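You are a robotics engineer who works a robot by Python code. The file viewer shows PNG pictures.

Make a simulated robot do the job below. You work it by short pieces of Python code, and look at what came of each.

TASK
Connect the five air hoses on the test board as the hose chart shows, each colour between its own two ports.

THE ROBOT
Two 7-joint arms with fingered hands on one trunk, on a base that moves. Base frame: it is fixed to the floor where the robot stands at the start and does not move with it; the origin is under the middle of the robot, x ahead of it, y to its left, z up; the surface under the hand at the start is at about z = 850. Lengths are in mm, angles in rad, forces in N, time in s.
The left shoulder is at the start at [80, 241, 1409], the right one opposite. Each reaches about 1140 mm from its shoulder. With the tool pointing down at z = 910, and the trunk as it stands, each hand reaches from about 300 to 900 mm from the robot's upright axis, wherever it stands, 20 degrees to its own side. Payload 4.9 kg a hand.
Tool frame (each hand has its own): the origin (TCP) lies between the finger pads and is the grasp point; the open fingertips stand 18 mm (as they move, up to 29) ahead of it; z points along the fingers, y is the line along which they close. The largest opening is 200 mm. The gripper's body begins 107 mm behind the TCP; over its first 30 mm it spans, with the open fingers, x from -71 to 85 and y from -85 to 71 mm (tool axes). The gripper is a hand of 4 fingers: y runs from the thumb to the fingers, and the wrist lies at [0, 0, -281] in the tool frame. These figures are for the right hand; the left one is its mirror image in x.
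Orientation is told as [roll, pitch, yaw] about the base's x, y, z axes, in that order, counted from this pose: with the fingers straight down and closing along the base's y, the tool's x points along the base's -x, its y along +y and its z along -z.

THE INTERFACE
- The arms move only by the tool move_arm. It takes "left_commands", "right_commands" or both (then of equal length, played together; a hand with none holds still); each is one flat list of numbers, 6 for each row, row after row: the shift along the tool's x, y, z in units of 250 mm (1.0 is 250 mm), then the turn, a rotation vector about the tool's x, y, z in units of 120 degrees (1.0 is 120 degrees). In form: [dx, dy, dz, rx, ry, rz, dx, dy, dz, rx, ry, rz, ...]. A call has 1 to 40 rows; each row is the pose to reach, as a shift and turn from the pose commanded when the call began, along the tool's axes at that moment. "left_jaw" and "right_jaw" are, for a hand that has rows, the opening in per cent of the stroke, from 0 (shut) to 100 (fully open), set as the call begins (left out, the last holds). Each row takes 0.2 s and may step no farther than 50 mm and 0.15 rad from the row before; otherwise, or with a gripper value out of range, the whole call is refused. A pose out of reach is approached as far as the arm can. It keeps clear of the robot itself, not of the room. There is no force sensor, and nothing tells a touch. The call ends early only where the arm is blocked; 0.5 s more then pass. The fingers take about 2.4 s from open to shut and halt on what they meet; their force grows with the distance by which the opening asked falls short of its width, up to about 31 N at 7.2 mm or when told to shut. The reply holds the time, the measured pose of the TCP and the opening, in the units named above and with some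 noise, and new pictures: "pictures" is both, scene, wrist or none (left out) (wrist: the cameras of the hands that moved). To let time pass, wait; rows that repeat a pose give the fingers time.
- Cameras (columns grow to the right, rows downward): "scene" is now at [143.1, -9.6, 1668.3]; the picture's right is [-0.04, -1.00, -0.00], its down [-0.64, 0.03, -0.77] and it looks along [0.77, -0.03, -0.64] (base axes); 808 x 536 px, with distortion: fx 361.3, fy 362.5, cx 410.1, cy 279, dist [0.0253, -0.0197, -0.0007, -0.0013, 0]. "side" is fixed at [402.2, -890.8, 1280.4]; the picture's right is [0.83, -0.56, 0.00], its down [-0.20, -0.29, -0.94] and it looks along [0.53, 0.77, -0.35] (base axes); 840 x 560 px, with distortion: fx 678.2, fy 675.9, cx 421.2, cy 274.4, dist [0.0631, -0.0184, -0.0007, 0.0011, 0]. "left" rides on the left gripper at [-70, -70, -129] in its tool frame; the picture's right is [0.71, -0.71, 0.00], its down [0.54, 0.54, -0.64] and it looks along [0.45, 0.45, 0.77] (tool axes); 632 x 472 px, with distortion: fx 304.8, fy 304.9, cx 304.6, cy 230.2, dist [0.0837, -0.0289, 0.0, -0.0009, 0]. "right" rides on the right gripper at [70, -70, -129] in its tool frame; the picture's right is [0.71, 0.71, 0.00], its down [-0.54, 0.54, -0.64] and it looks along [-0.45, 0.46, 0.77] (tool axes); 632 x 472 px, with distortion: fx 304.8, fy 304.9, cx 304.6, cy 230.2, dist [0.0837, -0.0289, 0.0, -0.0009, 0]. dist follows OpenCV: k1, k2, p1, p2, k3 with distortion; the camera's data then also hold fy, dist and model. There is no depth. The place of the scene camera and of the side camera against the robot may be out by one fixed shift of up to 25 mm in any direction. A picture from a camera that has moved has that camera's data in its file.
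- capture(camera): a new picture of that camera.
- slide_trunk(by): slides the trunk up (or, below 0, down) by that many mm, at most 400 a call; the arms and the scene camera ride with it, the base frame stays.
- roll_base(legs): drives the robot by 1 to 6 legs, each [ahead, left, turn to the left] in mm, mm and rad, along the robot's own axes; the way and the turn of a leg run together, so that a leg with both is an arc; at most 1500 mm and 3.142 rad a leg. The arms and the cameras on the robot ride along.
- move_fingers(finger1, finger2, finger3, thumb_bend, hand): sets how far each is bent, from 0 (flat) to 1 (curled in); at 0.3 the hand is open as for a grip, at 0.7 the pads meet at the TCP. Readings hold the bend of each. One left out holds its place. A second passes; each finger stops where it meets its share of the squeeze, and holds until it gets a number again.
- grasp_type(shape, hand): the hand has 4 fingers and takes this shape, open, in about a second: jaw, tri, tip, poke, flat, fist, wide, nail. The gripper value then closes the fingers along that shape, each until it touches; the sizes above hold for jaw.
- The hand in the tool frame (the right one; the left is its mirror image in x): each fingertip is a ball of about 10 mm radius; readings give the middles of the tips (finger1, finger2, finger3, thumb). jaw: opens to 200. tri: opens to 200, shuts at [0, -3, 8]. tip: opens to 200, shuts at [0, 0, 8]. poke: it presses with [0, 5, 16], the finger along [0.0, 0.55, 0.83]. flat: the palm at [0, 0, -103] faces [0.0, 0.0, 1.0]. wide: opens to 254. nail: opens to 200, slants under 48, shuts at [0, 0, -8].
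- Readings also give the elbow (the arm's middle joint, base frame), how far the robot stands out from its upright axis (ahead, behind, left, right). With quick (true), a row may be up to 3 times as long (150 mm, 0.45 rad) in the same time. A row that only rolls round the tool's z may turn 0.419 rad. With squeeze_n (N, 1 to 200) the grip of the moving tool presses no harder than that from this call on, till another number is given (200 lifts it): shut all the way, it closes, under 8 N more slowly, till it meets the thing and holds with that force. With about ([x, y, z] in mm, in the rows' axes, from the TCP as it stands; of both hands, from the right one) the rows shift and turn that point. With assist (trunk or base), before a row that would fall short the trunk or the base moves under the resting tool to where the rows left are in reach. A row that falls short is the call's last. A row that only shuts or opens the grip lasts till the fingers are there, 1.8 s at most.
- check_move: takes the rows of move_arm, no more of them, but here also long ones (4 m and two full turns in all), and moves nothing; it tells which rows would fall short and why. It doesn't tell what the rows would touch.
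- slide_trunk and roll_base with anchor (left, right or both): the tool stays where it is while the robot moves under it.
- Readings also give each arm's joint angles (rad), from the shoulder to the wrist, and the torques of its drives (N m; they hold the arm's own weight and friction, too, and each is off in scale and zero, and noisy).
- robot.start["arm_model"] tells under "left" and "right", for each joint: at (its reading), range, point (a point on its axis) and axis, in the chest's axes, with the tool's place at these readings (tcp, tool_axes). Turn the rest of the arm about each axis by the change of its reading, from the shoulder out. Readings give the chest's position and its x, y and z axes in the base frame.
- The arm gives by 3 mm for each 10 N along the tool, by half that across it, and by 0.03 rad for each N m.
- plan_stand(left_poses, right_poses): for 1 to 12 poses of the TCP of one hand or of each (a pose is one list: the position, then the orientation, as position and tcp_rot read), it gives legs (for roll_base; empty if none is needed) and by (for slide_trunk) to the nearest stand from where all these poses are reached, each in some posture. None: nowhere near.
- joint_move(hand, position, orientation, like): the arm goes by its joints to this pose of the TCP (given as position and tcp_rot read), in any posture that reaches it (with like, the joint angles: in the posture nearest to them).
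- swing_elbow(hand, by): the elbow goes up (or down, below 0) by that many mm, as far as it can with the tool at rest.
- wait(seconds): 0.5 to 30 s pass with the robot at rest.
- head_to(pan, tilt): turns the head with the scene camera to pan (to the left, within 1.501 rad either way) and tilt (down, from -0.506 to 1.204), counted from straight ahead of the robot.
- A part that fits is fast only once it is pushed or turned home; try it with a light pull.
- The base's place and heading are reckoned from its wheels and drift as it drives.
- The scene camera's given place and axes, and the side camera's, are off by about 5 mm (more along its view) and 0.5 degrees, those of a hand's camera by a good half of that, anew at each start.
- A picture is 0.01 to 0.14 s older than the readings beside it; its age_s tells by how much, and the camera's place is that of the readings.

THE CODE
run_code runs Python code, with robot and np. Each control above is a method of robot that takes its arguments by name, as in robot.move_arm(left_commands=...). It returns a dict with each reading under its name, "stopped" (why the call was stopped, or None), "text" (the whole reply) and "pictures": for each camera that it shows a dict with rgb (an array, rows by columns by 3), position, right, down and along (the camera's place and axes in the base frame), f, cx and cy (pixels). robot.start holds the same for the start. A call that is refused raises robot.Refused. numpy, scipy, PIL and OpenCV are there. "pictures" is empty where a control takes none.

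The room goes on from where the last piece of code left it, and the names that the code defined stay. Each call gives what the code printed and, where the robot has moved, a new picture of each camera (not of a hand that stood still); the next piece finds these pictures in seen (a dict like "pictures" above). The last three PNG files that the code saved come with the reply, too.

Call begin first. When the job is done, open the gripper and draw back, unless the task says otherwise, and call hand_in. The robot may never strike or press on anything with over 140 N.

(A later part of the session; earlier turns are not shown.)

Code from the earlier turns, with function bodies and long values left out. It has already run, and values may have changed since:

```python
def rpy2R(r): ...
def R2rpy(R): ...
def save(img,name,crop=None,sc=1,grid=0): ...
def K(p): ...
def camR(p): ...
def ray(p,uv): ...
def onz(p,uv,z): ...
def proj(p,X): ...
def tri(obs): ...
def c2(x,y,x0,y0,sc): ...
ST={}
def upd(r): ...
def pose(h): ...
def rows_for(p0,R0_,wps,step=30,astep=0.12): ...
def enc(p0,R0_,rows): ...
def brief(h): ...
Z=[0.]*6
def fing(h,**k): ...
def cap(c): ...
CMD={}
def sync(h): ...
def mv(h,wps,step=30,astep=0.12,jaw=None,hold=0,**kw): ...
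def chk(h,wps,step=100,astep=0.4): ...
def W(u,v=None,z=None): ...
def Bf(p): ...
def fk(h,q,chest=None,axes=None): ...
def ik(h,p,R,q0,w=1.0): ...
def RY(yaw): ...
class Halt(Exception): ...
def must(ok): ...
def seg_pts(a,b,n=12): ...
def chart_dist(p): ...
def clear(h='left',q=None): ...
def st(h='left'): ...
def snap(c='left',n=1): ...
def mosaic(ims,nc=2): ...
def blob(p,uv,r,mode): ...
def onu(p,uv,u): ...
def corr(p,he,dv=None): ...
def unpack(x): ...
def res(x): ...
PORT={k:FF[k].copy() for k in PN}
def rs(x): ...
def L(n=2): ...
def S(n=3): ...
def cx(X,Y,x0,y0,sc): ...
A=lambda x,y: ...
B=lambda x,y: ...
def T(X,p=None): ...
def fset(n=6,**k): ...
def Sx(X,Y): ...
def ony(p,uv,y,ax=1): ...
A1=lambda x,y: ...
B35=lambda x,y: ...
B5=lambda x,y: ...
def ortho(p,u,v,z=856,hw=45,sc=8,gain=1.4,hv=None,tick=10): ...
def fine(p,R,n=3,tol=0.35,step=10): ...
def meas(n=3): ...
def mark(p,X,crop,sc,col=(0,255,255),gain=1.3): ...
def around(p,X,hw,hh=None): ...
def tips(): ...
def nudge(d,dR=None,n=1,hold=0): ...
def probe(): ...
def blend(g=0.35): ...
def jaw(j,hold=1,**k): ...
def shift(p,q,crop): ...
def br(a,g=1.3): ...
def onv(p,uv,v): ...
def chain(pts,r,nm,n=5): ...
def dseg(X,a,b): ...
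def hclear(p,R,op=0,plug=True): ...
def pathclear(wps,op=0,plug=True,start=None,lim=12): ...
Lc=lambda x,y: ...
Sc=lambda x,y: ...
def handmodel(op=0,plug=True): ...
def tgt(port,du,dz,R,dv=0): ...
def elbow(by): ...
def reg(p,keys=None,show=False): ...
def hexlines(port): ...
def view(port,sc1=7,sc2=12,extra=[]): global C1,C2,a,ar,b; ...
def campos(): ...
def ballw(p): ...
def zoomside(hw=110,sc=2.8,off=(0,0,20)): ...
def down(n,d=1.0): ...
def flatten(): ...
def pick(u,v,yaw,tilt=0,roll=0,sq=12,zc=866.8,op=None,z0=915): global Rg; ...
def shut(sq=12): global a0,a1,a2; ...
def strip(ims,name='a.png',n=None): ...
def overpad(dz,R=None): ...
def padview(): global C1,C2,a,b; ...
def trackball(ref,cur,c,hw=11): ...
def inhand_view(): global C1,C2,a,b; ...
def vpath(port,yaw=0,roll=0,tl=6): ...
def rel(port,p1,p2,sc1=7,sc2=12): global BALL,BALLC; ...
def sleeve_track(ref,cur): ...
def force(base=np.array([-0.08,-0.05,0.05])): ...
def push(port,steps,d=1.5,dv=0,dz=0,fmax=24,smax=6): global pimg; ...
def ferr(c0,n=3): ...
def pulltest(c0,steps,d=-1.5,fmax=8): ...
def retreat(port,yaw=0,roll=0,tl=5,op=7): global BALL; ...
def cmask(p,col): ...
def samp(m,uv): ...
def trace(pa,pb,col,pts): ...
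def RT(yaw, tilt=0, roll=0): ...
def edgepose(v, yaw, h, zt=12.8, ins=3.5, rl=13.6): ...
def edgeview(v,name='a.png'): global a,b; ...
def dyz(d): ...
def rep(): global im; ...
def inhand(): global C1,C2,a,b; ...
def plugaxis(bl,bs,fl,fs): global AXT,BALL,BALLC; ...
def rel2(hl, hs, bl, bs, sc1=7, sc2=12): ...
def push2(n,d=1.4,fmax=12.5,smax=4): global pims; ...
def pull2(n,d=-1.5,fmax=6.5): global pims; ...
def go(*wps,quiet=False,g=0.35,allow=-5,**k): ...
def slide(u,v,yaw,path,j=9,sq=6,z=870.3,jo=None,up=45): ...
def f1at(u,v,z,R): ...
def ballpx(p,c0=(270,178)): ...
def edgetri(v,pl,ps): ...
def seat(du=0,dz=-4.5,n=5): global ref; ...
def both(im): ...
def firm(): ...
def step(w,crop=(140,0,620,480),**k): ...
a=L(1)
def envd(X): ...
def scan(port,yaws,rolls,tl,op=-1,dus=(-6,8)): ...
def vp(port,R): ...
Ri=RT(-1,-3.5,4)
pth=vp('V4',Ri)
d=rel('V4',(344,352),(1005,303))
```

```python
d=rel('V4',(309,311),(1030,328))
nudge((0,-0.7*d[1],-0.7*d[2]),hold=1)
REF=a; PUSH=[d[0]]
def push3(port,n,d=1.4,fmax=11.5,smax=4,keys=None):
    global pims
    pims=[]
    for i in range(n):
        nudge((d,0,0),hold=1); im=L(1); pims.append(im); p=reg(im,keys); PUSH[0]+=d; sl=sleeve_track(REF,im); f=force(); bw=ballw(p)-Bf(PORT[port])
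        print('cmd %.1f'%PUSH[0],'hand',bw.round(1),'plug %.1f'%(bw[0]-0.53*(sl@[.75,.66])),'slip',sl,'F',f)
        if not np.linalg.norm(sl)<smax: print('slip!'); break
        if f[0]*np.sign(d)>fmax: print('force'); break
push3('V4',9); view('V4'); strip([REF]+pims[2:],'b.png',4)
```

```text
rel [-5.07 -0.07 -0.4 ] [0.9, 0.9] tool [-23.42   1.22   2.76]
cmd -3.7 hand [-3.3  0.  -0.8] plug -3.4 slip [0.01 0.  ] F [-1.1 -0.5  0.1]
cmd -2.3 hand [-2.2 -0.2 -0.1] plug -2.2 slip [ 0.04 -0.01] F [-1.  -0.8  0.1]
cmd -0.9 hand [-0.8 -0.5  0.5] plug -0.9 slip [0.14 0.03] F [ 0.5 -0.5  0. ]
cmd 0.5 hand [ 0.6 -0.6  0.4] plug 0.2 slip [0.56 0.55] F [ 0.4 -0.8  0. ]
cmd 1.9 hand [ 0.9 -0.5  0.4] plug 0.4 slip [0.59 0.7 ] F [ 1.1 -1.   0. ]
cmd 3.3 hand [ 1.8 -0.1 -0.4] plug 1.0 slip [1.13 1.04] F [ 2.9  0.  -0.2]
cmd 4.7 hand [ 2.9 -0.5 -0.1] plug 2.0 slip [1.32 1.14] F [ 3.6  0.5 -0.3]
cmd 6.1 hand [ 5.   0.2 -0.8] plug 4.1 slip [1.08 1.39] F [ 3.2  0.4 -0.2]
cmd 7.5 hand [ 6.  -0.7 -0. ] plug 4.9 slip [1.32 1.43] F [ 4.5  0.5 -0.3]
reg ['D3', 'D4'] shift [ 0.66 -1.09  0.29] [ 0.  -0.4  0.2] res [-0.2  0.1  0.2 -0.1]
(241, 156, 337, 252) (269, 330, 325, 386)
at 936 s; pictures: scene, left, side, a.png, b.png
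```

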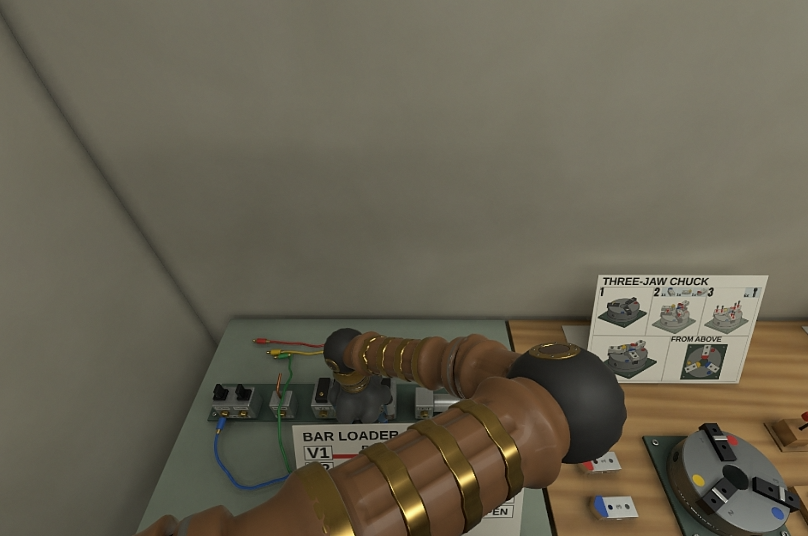

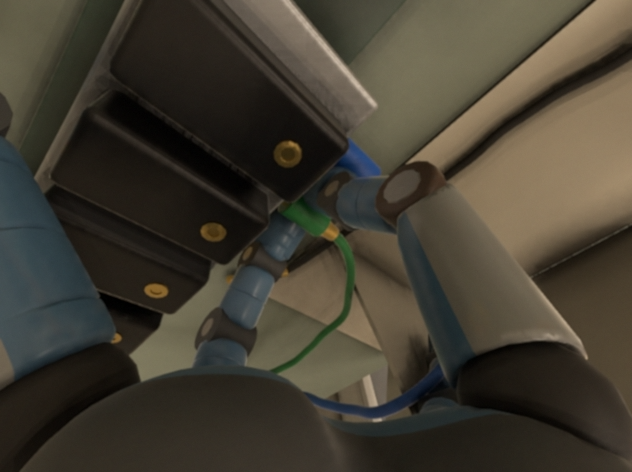

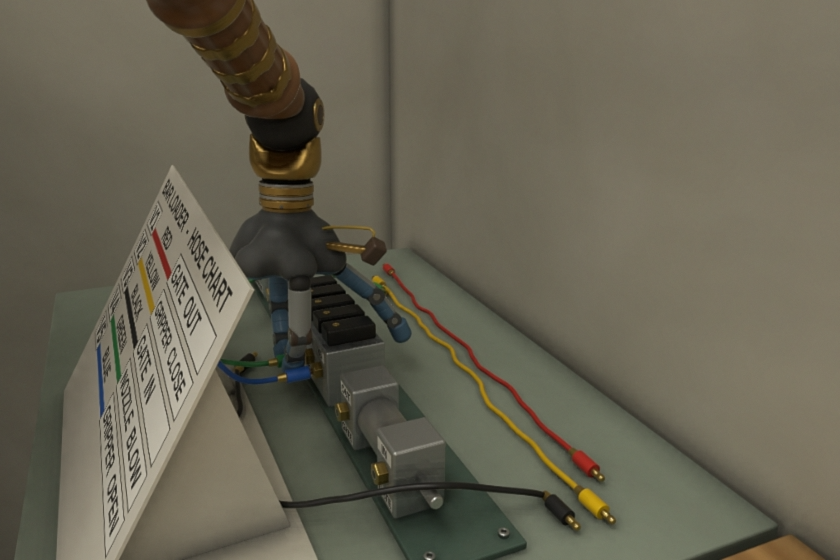

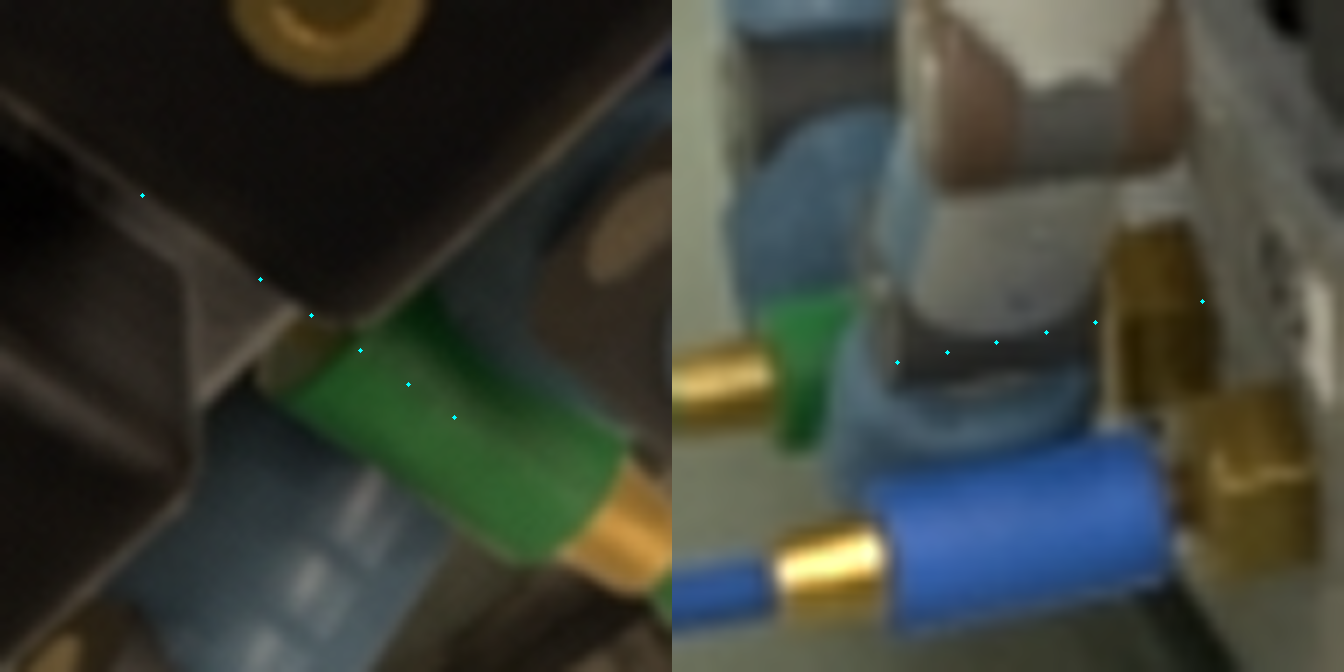

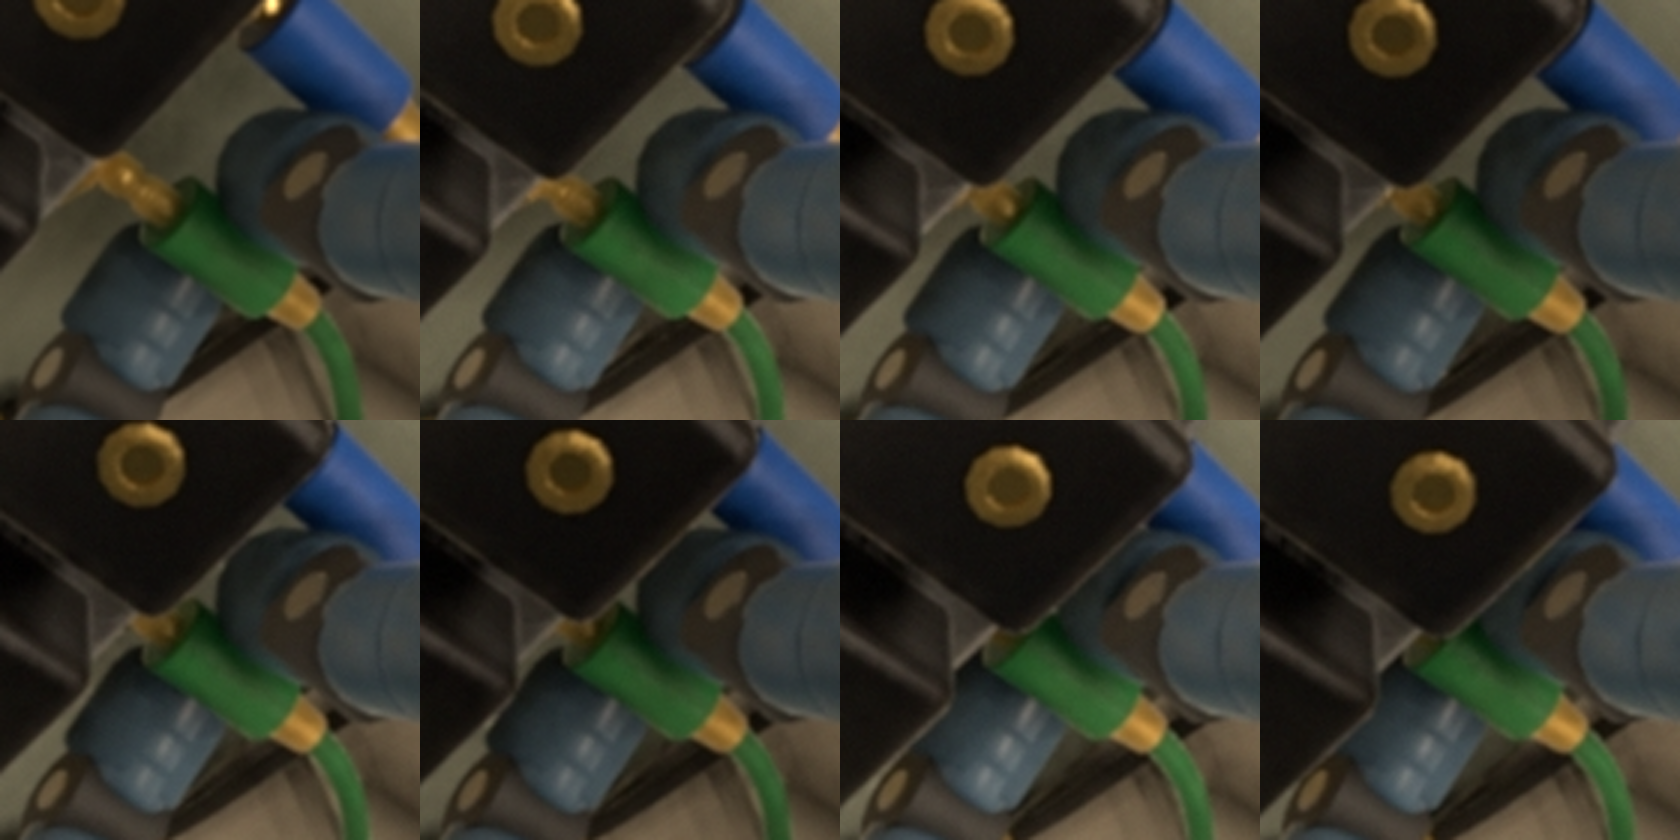

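```python
def fdepth(port,c0):
    bb=S(4); c=blob(bb,c0,5,'brass'); X=Bf(onv(bb,c,Bf(PORT[port])[1]))-Bf(PORT[port]); return c.round(2),X.round(1)
print('V5 ref',fdepth('V5',(282,377)),'V4',fdepth('V4',(273,361.5)))
push3('V4',6,keys=['D3','D4'],smax=5); print('V4',fdepth('V4',(274,361.5)))
```

```text
V5 ref (array([281.75, 376.78]), array([-35. ,  -0. ,  -0.4])) V4 (array([272.49, 361.36]), array([-37.4,   0. ,   1.7]))
cmd 8.9 hand [ 6.7 -0.6 -0.6] plug 5.5 slip [1.98 1.21] F [ 6.3  0.6 -0.4]
cmd 10.3 hand [ 7.2 -0.9 -0.9] plug 5.8 slip [2.67 1.01] F [ 7.5  1.1 -0.5]
cmd 11.7 hand [ 7.7 -1.3 -0.4] plug 6.0 slip [3.08 1.28] F [ 7.9  1.5 -0.6]
cmd 13.1 hand [ 8.9 -1.3 -0.6] plug 6.4 slip [4.48 2.12] F [ 8.8  0.5 -0.6]
cmd 14.5 hand [ 9.5 -0.6 -1.1] plug 6.3 slip [5.62 2.62] F [ 9.8  1.4 -0.7]
slip!
V4 (array([274.25, 361.92]), array([-35.4,  -0. ,   0.5]))
at 939 s; pictures: scene, left, side
```

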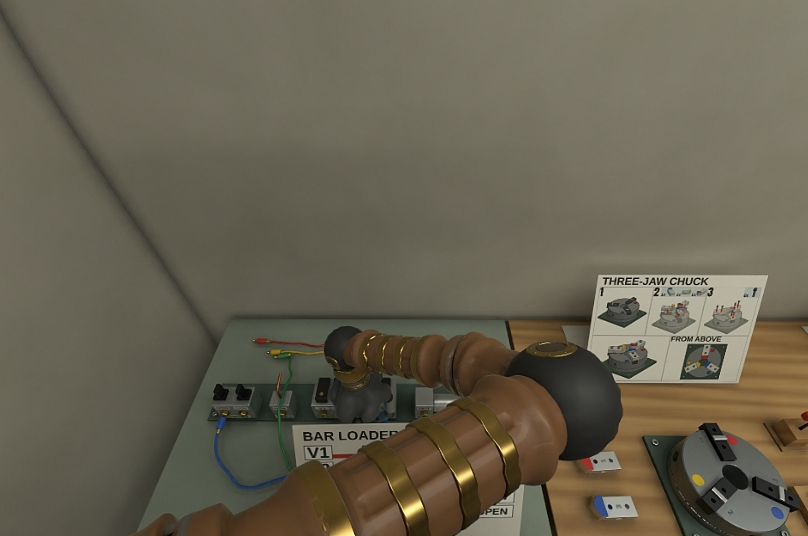

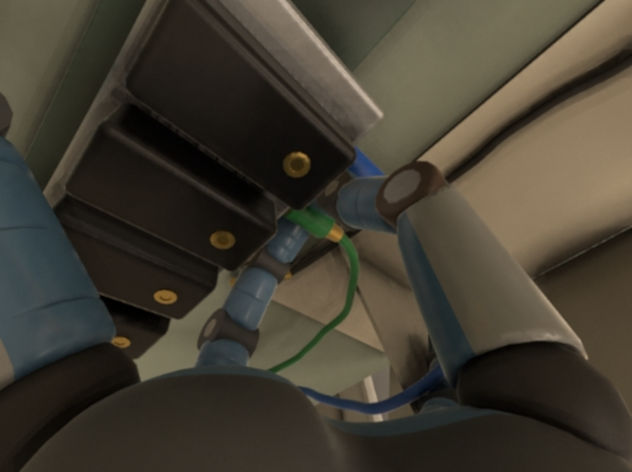

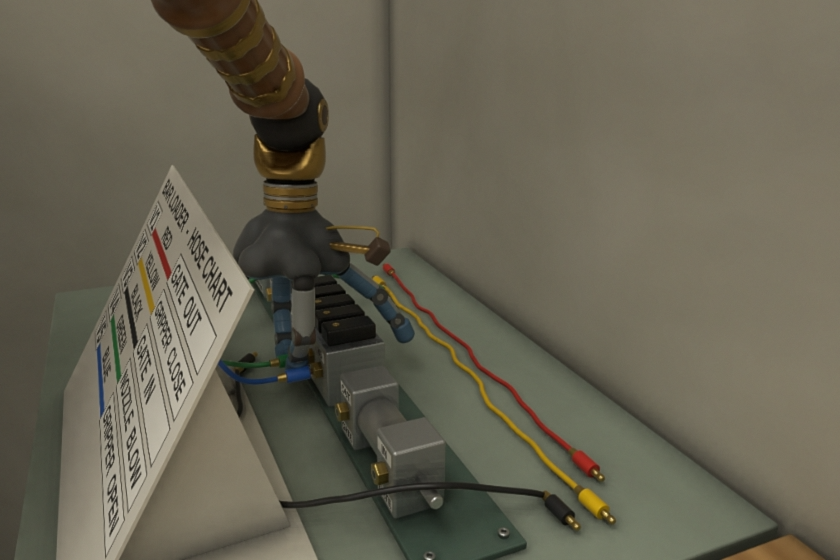

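```python
def pull3(port,c0,n=11,d=-1.5,fmax=6):
    for i in range(n):
        nudge((d,0,0),hold=1); PUSH[0]+=d; f=force(); print('cmd %.1f'%PUSH[0],'F',f,'slip',sleeve_track(REF,L(1)),fdepth(port,c0)[1])
        if -f[0]>fmax: break
pull3('V4',(274,362)); view('V4')
```

```text
cmd 13.0 F [ 8.   0.3 -0.5] slip [5.79 2.78] [-35.4   0.    0.3]
cmd 11.5 F [ 6.2  0.5 -0.4] slip [5.06 2.56] [-35.3   0.    0.4]
cmd 10.0 F [ 2.9 -0.4 -0.1] slip [4.35 2.28] [-35.3  -0.    0.7]
cmd 8.5 F [ 0.9 -0.4 -0. ] slip [3.66 2.18] [-35.5   0.    1.3]
cmd 7.0 F [-1.3 -1.5  0.2] slip [3.16 2.19] [-35.6   0.    1.5]
cmd 5.5 F [-4.  -1.4  0.3] slip [2.46 2.18] [-35.7   0.    1.8]
cmd 4.0 F [-6.  -1.6  0.4] slip [1.81 2.09] [-35.9   0.    2.2]
cmd 2.5 F [-7.6 -1.9  0.5] slip [1.17 2.05] [-36.7   0.    2.8]
reg ['D3', 'D4'] shift [-0.1  -1.08 -0.59] [0.4 0.4 0.1] res [-0.   0.   0.  -0.1]
(243, 155, 339, 251) (269, 330, 325, 386)
at 943 s; pictures: scene, left, side, a.png
```

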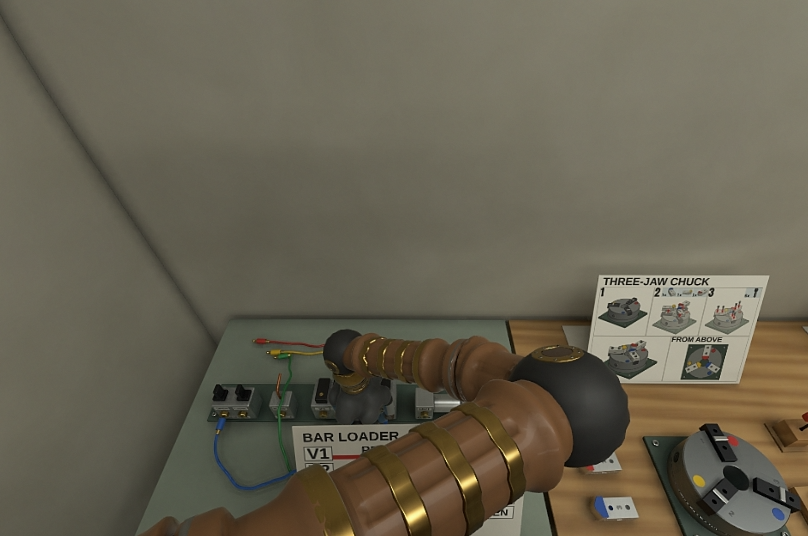

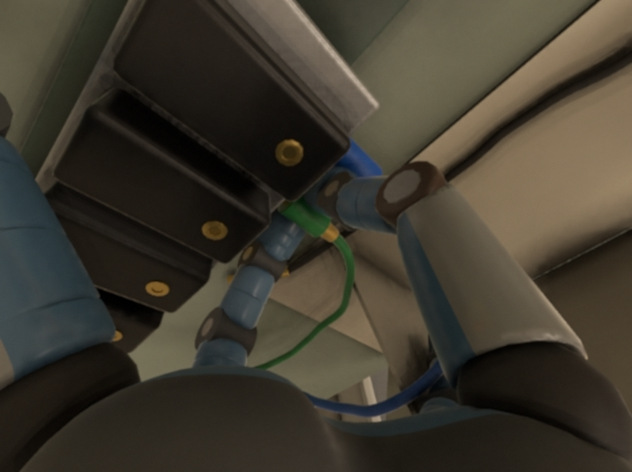

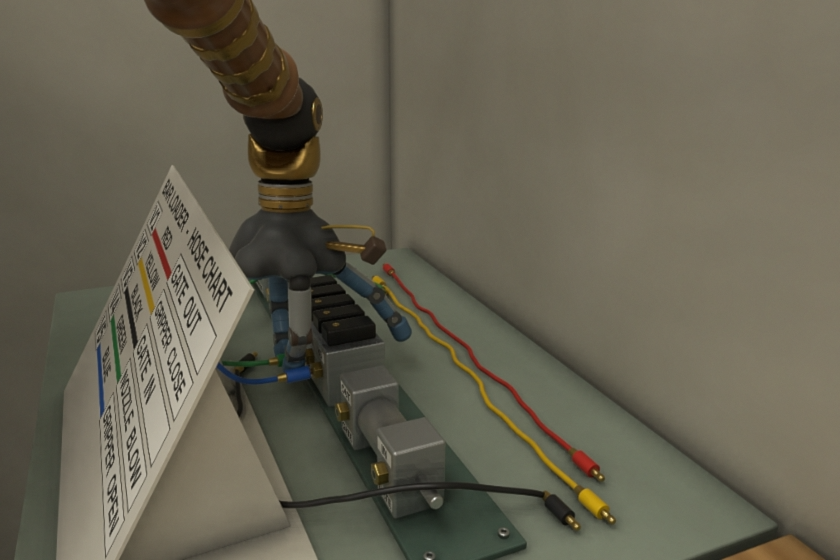

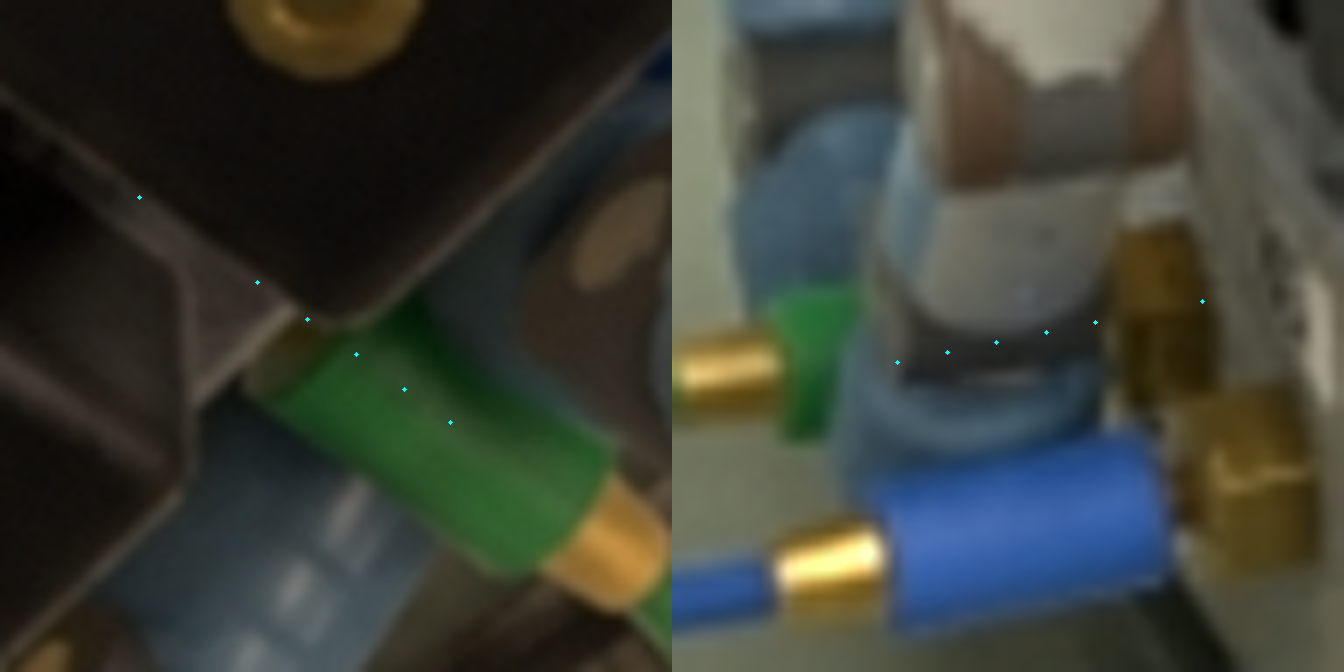

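```python
def pushf(port,c0,n,d=1.5,fmax=12,smax=8):
    for i in range(n):
        nudge((d,0,0),hold=1); PUSH[0]+=d; f=force(); sl=sleeve_track(REF,L(1)); print('cmd %.1f'%PUSH[0],'F',f,'slip',sl,fdepth(port,c0)[1])
        if f[0]*np.sign(d)>fmax or np.linalg.norm(sl)>smax: break
pushf('V4',(274,362),10); view('V4'); print(ST['left_fingertips'])
```

```text
cmd 4.0 F [-6.  -1.8  0.5] slip [1.41 2.2 ] [-36.6   0.    2.7]
cmd 5.5 F [-3.9 -1.6  0.3] slip [1.78 2.3 ] [-36.7   0.    2.8]
cmd 7.0 F [-2.5 -0.9  0.2] slip [2.3  2.51] [-36.5   0.    2.3]
cmd 8.5 F [ 0.3 -0.5  0. ] slip [3.1  2.74] [-36.6  -0.    2.3]
cmd 10.0 F [ 4.6  0.1 -0.3] slip [3.79 2.72] [-36.4   0.    1.5]
cmd 11.5 F [ 6.5  0.6 -0.4] slip [4.95 2.6 ] [-36.3   0.    0.5]
cmd 13.0 F [ 8.3  0.7 -0.6] slip [5.66 2.78] [-35.8   0.   -0. ]
cmd 14.5 F [ 9.2  0.8 -0.6] slip [6.68 3.15] [-35.5   0.   -0. ]
cmd 16.0 F [10.   0.8 -0.7] slip [8.57 4.09] [-35.3   0.    0. ]
reg ['D3', 'D4'] shift [ 1.01 -1.11  0.13] [ 0.  -0.5 -0. ] res [-0.1  0.2  0.1 -0.2]
(248, 163, 344, 259) (269, 330, 325, 386)
[[-140.2, 0.8, -10.1], [6.2, 12.9, 7.3], [139.4, -0.3, -9.8], [-0.5, -14.3, 6.6]]
at 949 s; pictures: scene, left, side, a.png
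```

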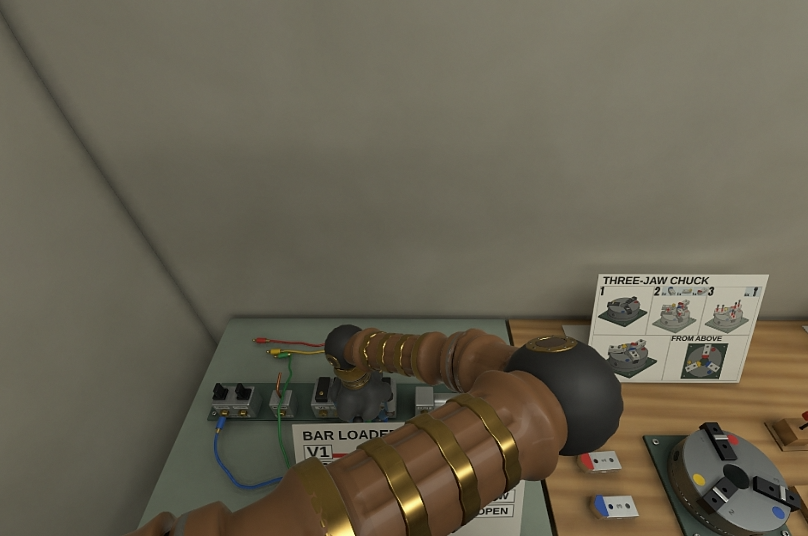

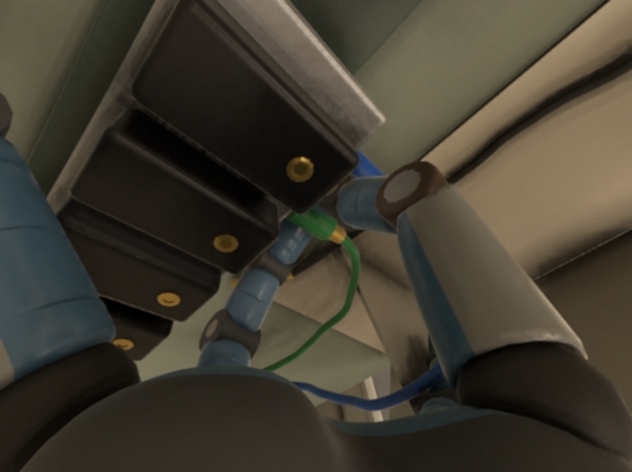

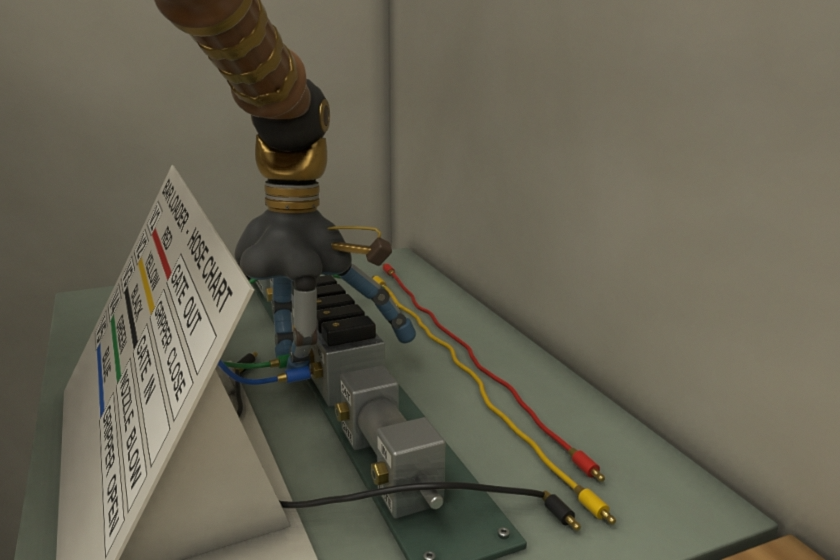

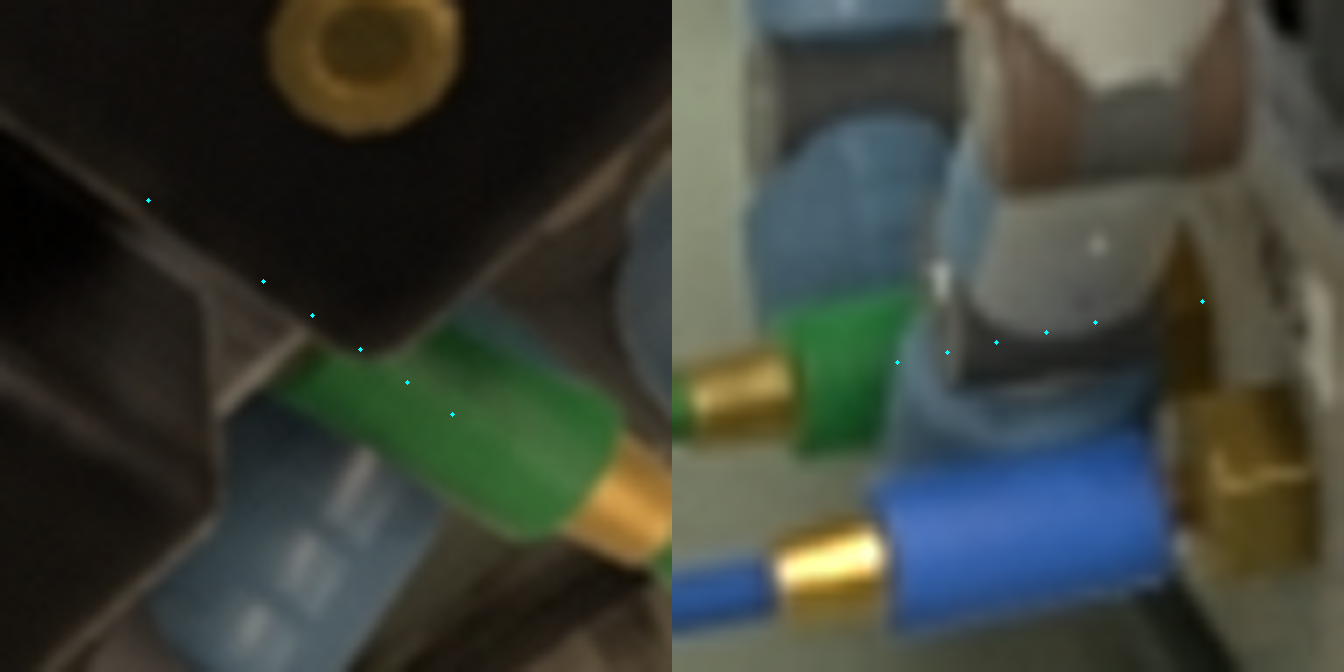

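```python
nudge((-6,0,0),n=3,hold=2); print(force(),fdepth('V4',(274,362)))
r=upd(robot.move_arm(left_commands=Z*2,left_jaw=8.5)); print(ST['left_fingertips'],force())
nudge((0,1.5,3),dR=[0,0,-np.radians(1.5)],n=2,hold=3); blend(0.5); print(ST['left_fingertips'],force(),fdepth('V4',(274,362))); st()
view('V4')
```

```text
[ 2.6  0.2 -0.2] (array([274.08, 362.08]), array([-35.6,  -0. ,   0.3]))
[[-146.2, -0.2, -12.7], [0.0, 19.0, 9.4], [146.3, -0.2, -12.5], [0.1, -18.4, 7.7]] [-1.  -3.5  0.3]
[[-146.2, -0.2, -12.7], [0.0, 19.0, 9.4], [146.3, -0.2, -12.5], [0.1, -18.4, 7.7]] [-0.7 -1.1  0.1] (array([273.73, 361.78]), array([-36. ,   0. ,   0.8]))
uvz [706.1 -71.8 902. ] rpy [-4.2  3.4  0.2] q [-1.12  1.43  2.27  1.94 -1.14 -1.09  0.57] elb [ 508. -315. 1423.] {'fore': 71, 'upper': 257, 'wrist': 59, 'palm': 54, 'cam': 162} t 952.0
reg ['D2', 'D3', 'D4'] shift [ 1.26 -1.67  1.44] [-0.2 -1.6  1.3] res [-2.5  0.   0.4 -0.1  0.1  0. ]
(250, 155, 346, 251) (269, 330, 325, 386)
at 952 s; pictures: scene, left, side, a.png
```

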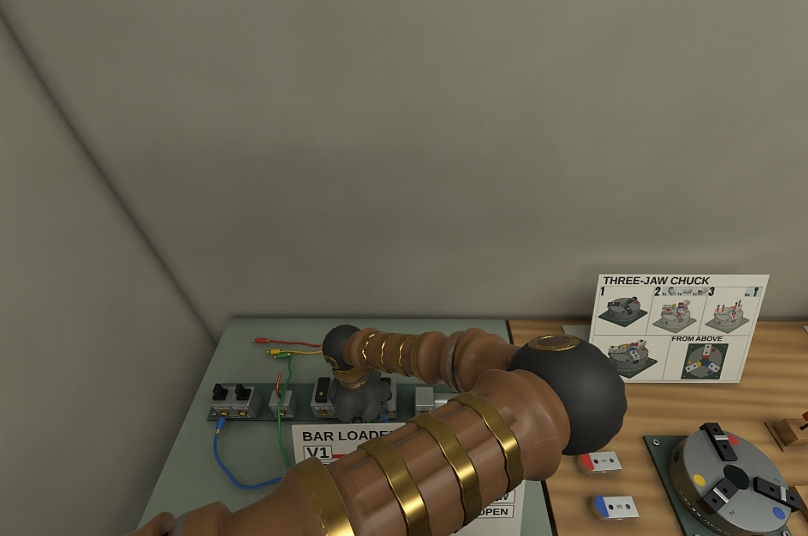

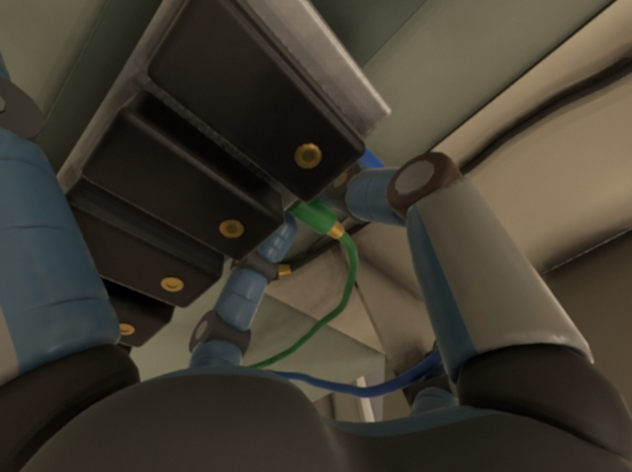

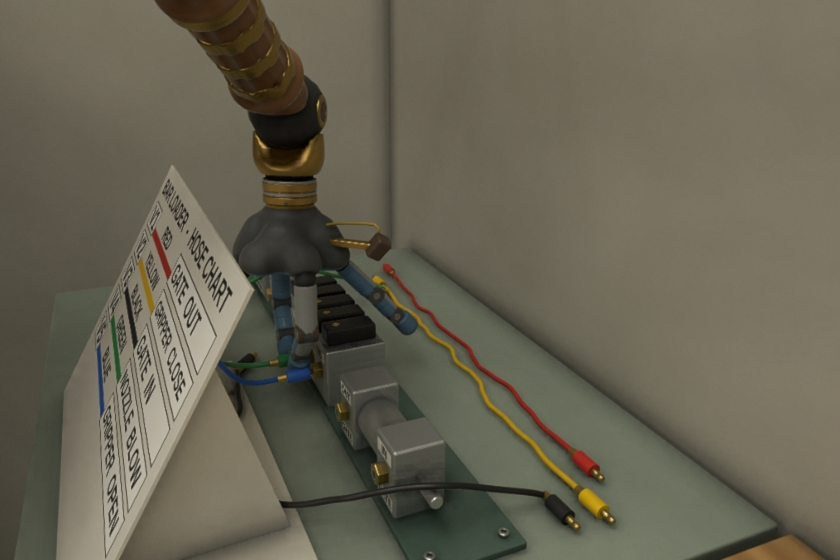

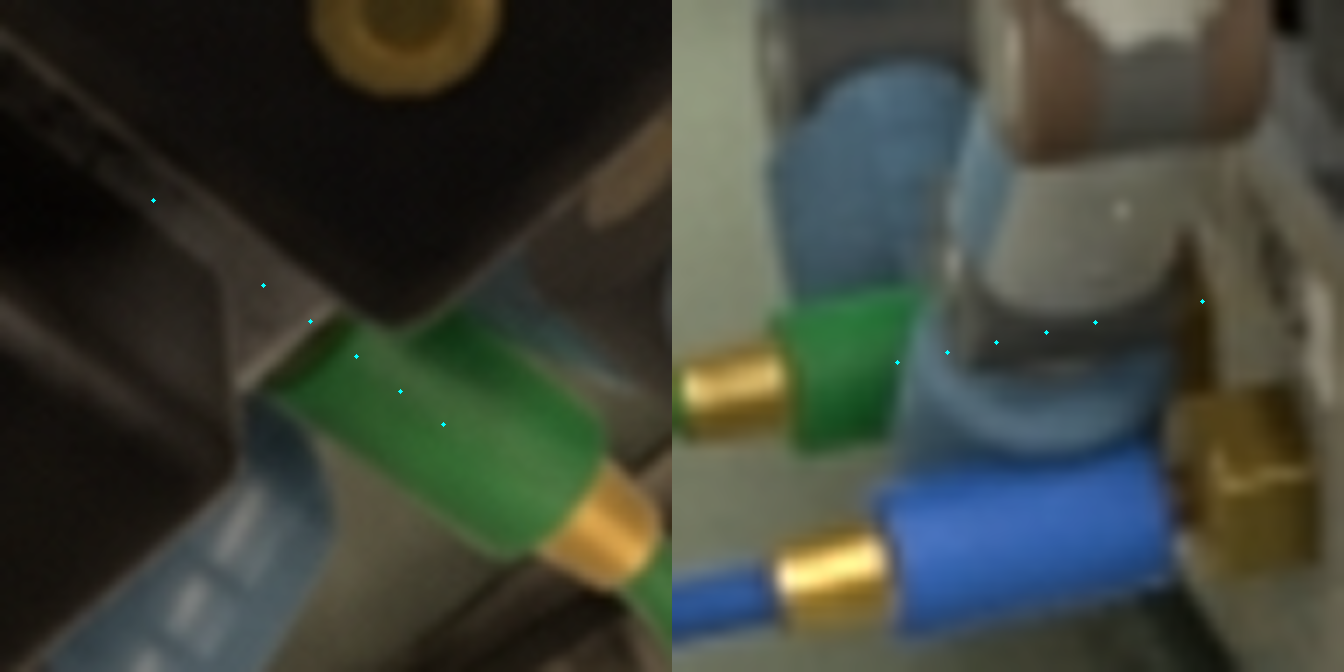

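```python
def regrip(sq=200):
    upd(robot.move_arm(left_commands=[0,0,0.0004,0,0,0],left_jaw=0,squeeze_n=sq)); print(ST['left_bend'],ST['left_fingertips'],force())
    upd(robot.move_fingers(hand='left',finger1=0.0,finger3=0.0)); upd(robot.wait(seconds=0.7)); print(ST['left_bend'],ST['left_fingertips'],force())
nudge((-7,-1.2,1.2),n=3,hold=2); print(force(),Bf(pose('left')[0]))
regrip(); print(fdepth('V4',(274,362)),fdepth('V5',(282,377)))
view('V4'); REF=a; PUSH=[0]
```

```text
[-1.1 -0.3  0.1] [699.309 -73.259 904.6  ]
[0.11, 0.68, 0.13, 0.68] [[-136.2, -0.1, -4.0], [0.0, 13.5, 7.4], [135.6, -0.4, -4.5], [0.7, -13.0, 8.6]] [-2.9 -0.6  0.2]
[0.0, 0.68, 0.03, 0.68] [[-144.7, -0.3, -11.9], [0.0, 13.5, 7.4], [140.5, 0.3, -9.3], [0.7, -13.0, 8.6]] [-0.9 -0.5  0.1]
(array([273.35, 360.78]), array([-36.3,  -0. ,   2.2])) (array([281.81, 377.45]), array([-35. ,   0. ,  -1.3]))
reg ['D3', 'D4'] shift [ 1.37 -1.48 -0.22] [ 0.3 -0.5  0.2] res [-0.1  0.1  0.1 -0.2]
(239, 148, 335, 244) (269, 330, 325, 386)
at 956 s; pictures: scene, left, side, a.png
```

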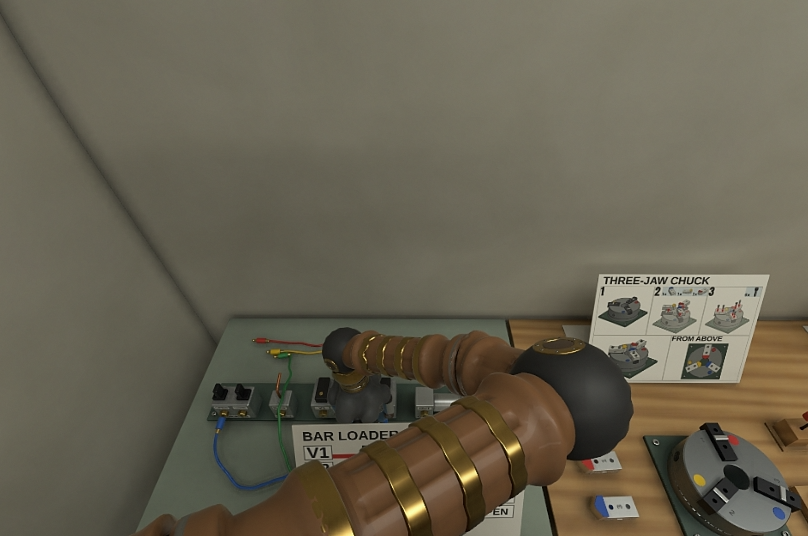

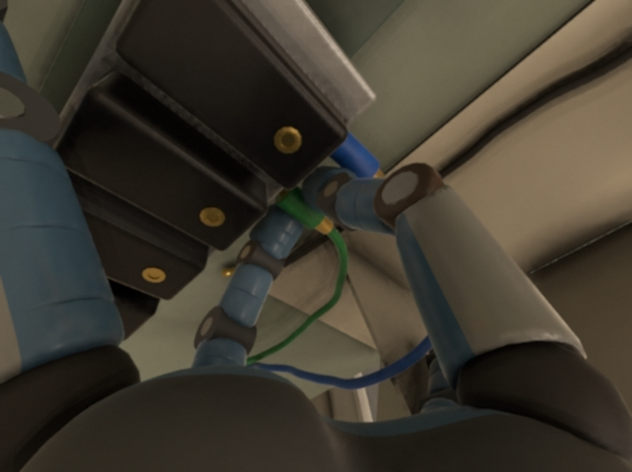

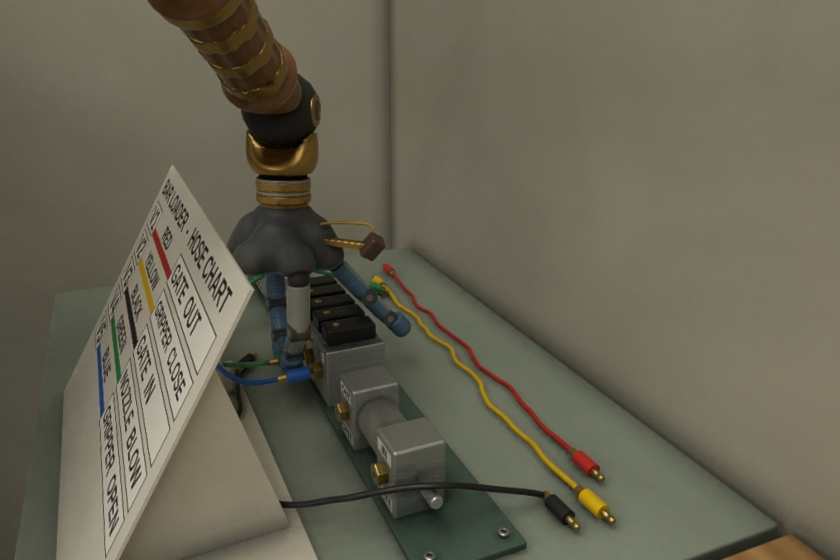

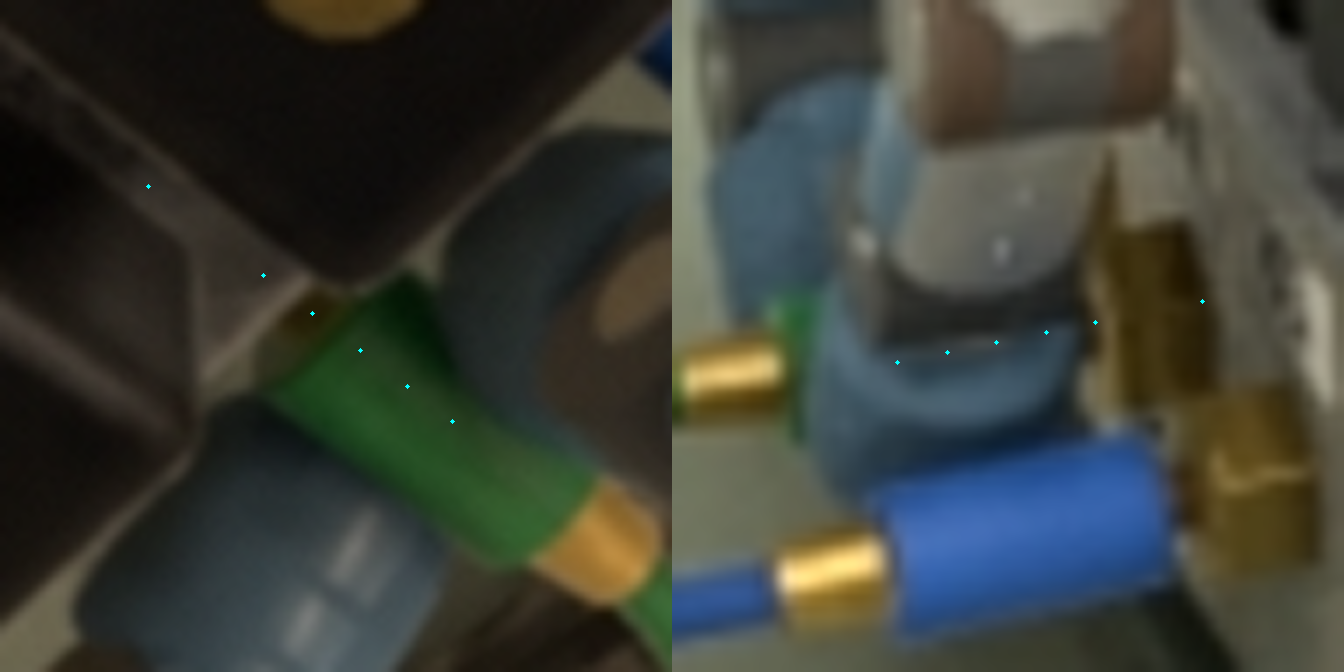

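```python
nudge((0,-0.3,-1.0),hold=2); print(force(),fdepth('V4',(274,362))); REF=L(2)
pushf('V4',(274,362),14,fmax=21,smax=8); view('V4'); print(ST['left_fingertips'])
```

```text
[-0.4 -1.6  0.1] (array([273.36, 361.71]), array([-36.4,   0. ,   1. ]))
cmd 1.5 F [ 1.1 -0.6 -0. ] slip [0.48 0.33] [-36.4   0.    0.4]
cmd 3.0 F [ 2.8  0.1 -0.2] slip [0.79 0.36] [-36.3   0.    0.4]
cmd 4.5 F [ 5.2  0.8 -0.4] slip [1.58 0.72] [-35.8   0.    0.1]
cmd 6.0 F [ 8.5  1.7 -0.7] slip [2.18 0.73] [-35.7   0.    0. ]
cmd 7.5 F [10.2  3.  -0.9] slip [2.76 0.77] [-35.4  -0.   -0.3]
cmd 9.0 F [12.2  2.7 -1. ] slip [3.   0.89] [-35.2   0.   -0.4]
cmd 10.5 F [13.9  2.6 -1.1] slip [3.82 1.04] [-34.9   0.   -0.3]
cmd 12.0 F [15.1  2.4 -1.2] slip [5.39 2.01] [-34.8   0.   -0.5]
cmd 13.5 F [15.1  2.  -1.2] slip [7.13 3.12] [-34.8   0.   -0.8]
cmd 15.0 F [15.9  2.2 -1.2] slip [8.27 3.67] [-34.7   0.   -0.8]
reg ['D3', 'D4'] shift [ 0.02 -1.77 -0.14] [0.2 0.  0.1] res [-0.1  0.1  0.2 -0.2]
(246, 157, 342, 253) (269, 330, 325, 386)
[[-144.7, -0.3, -11.9], [6.0, 14.2, 7.7], [140.5, 0.3, -9.3], [-0.5, -13.7, 6.4]]
at 962 s; pictures: scene, left, side, a.png
```

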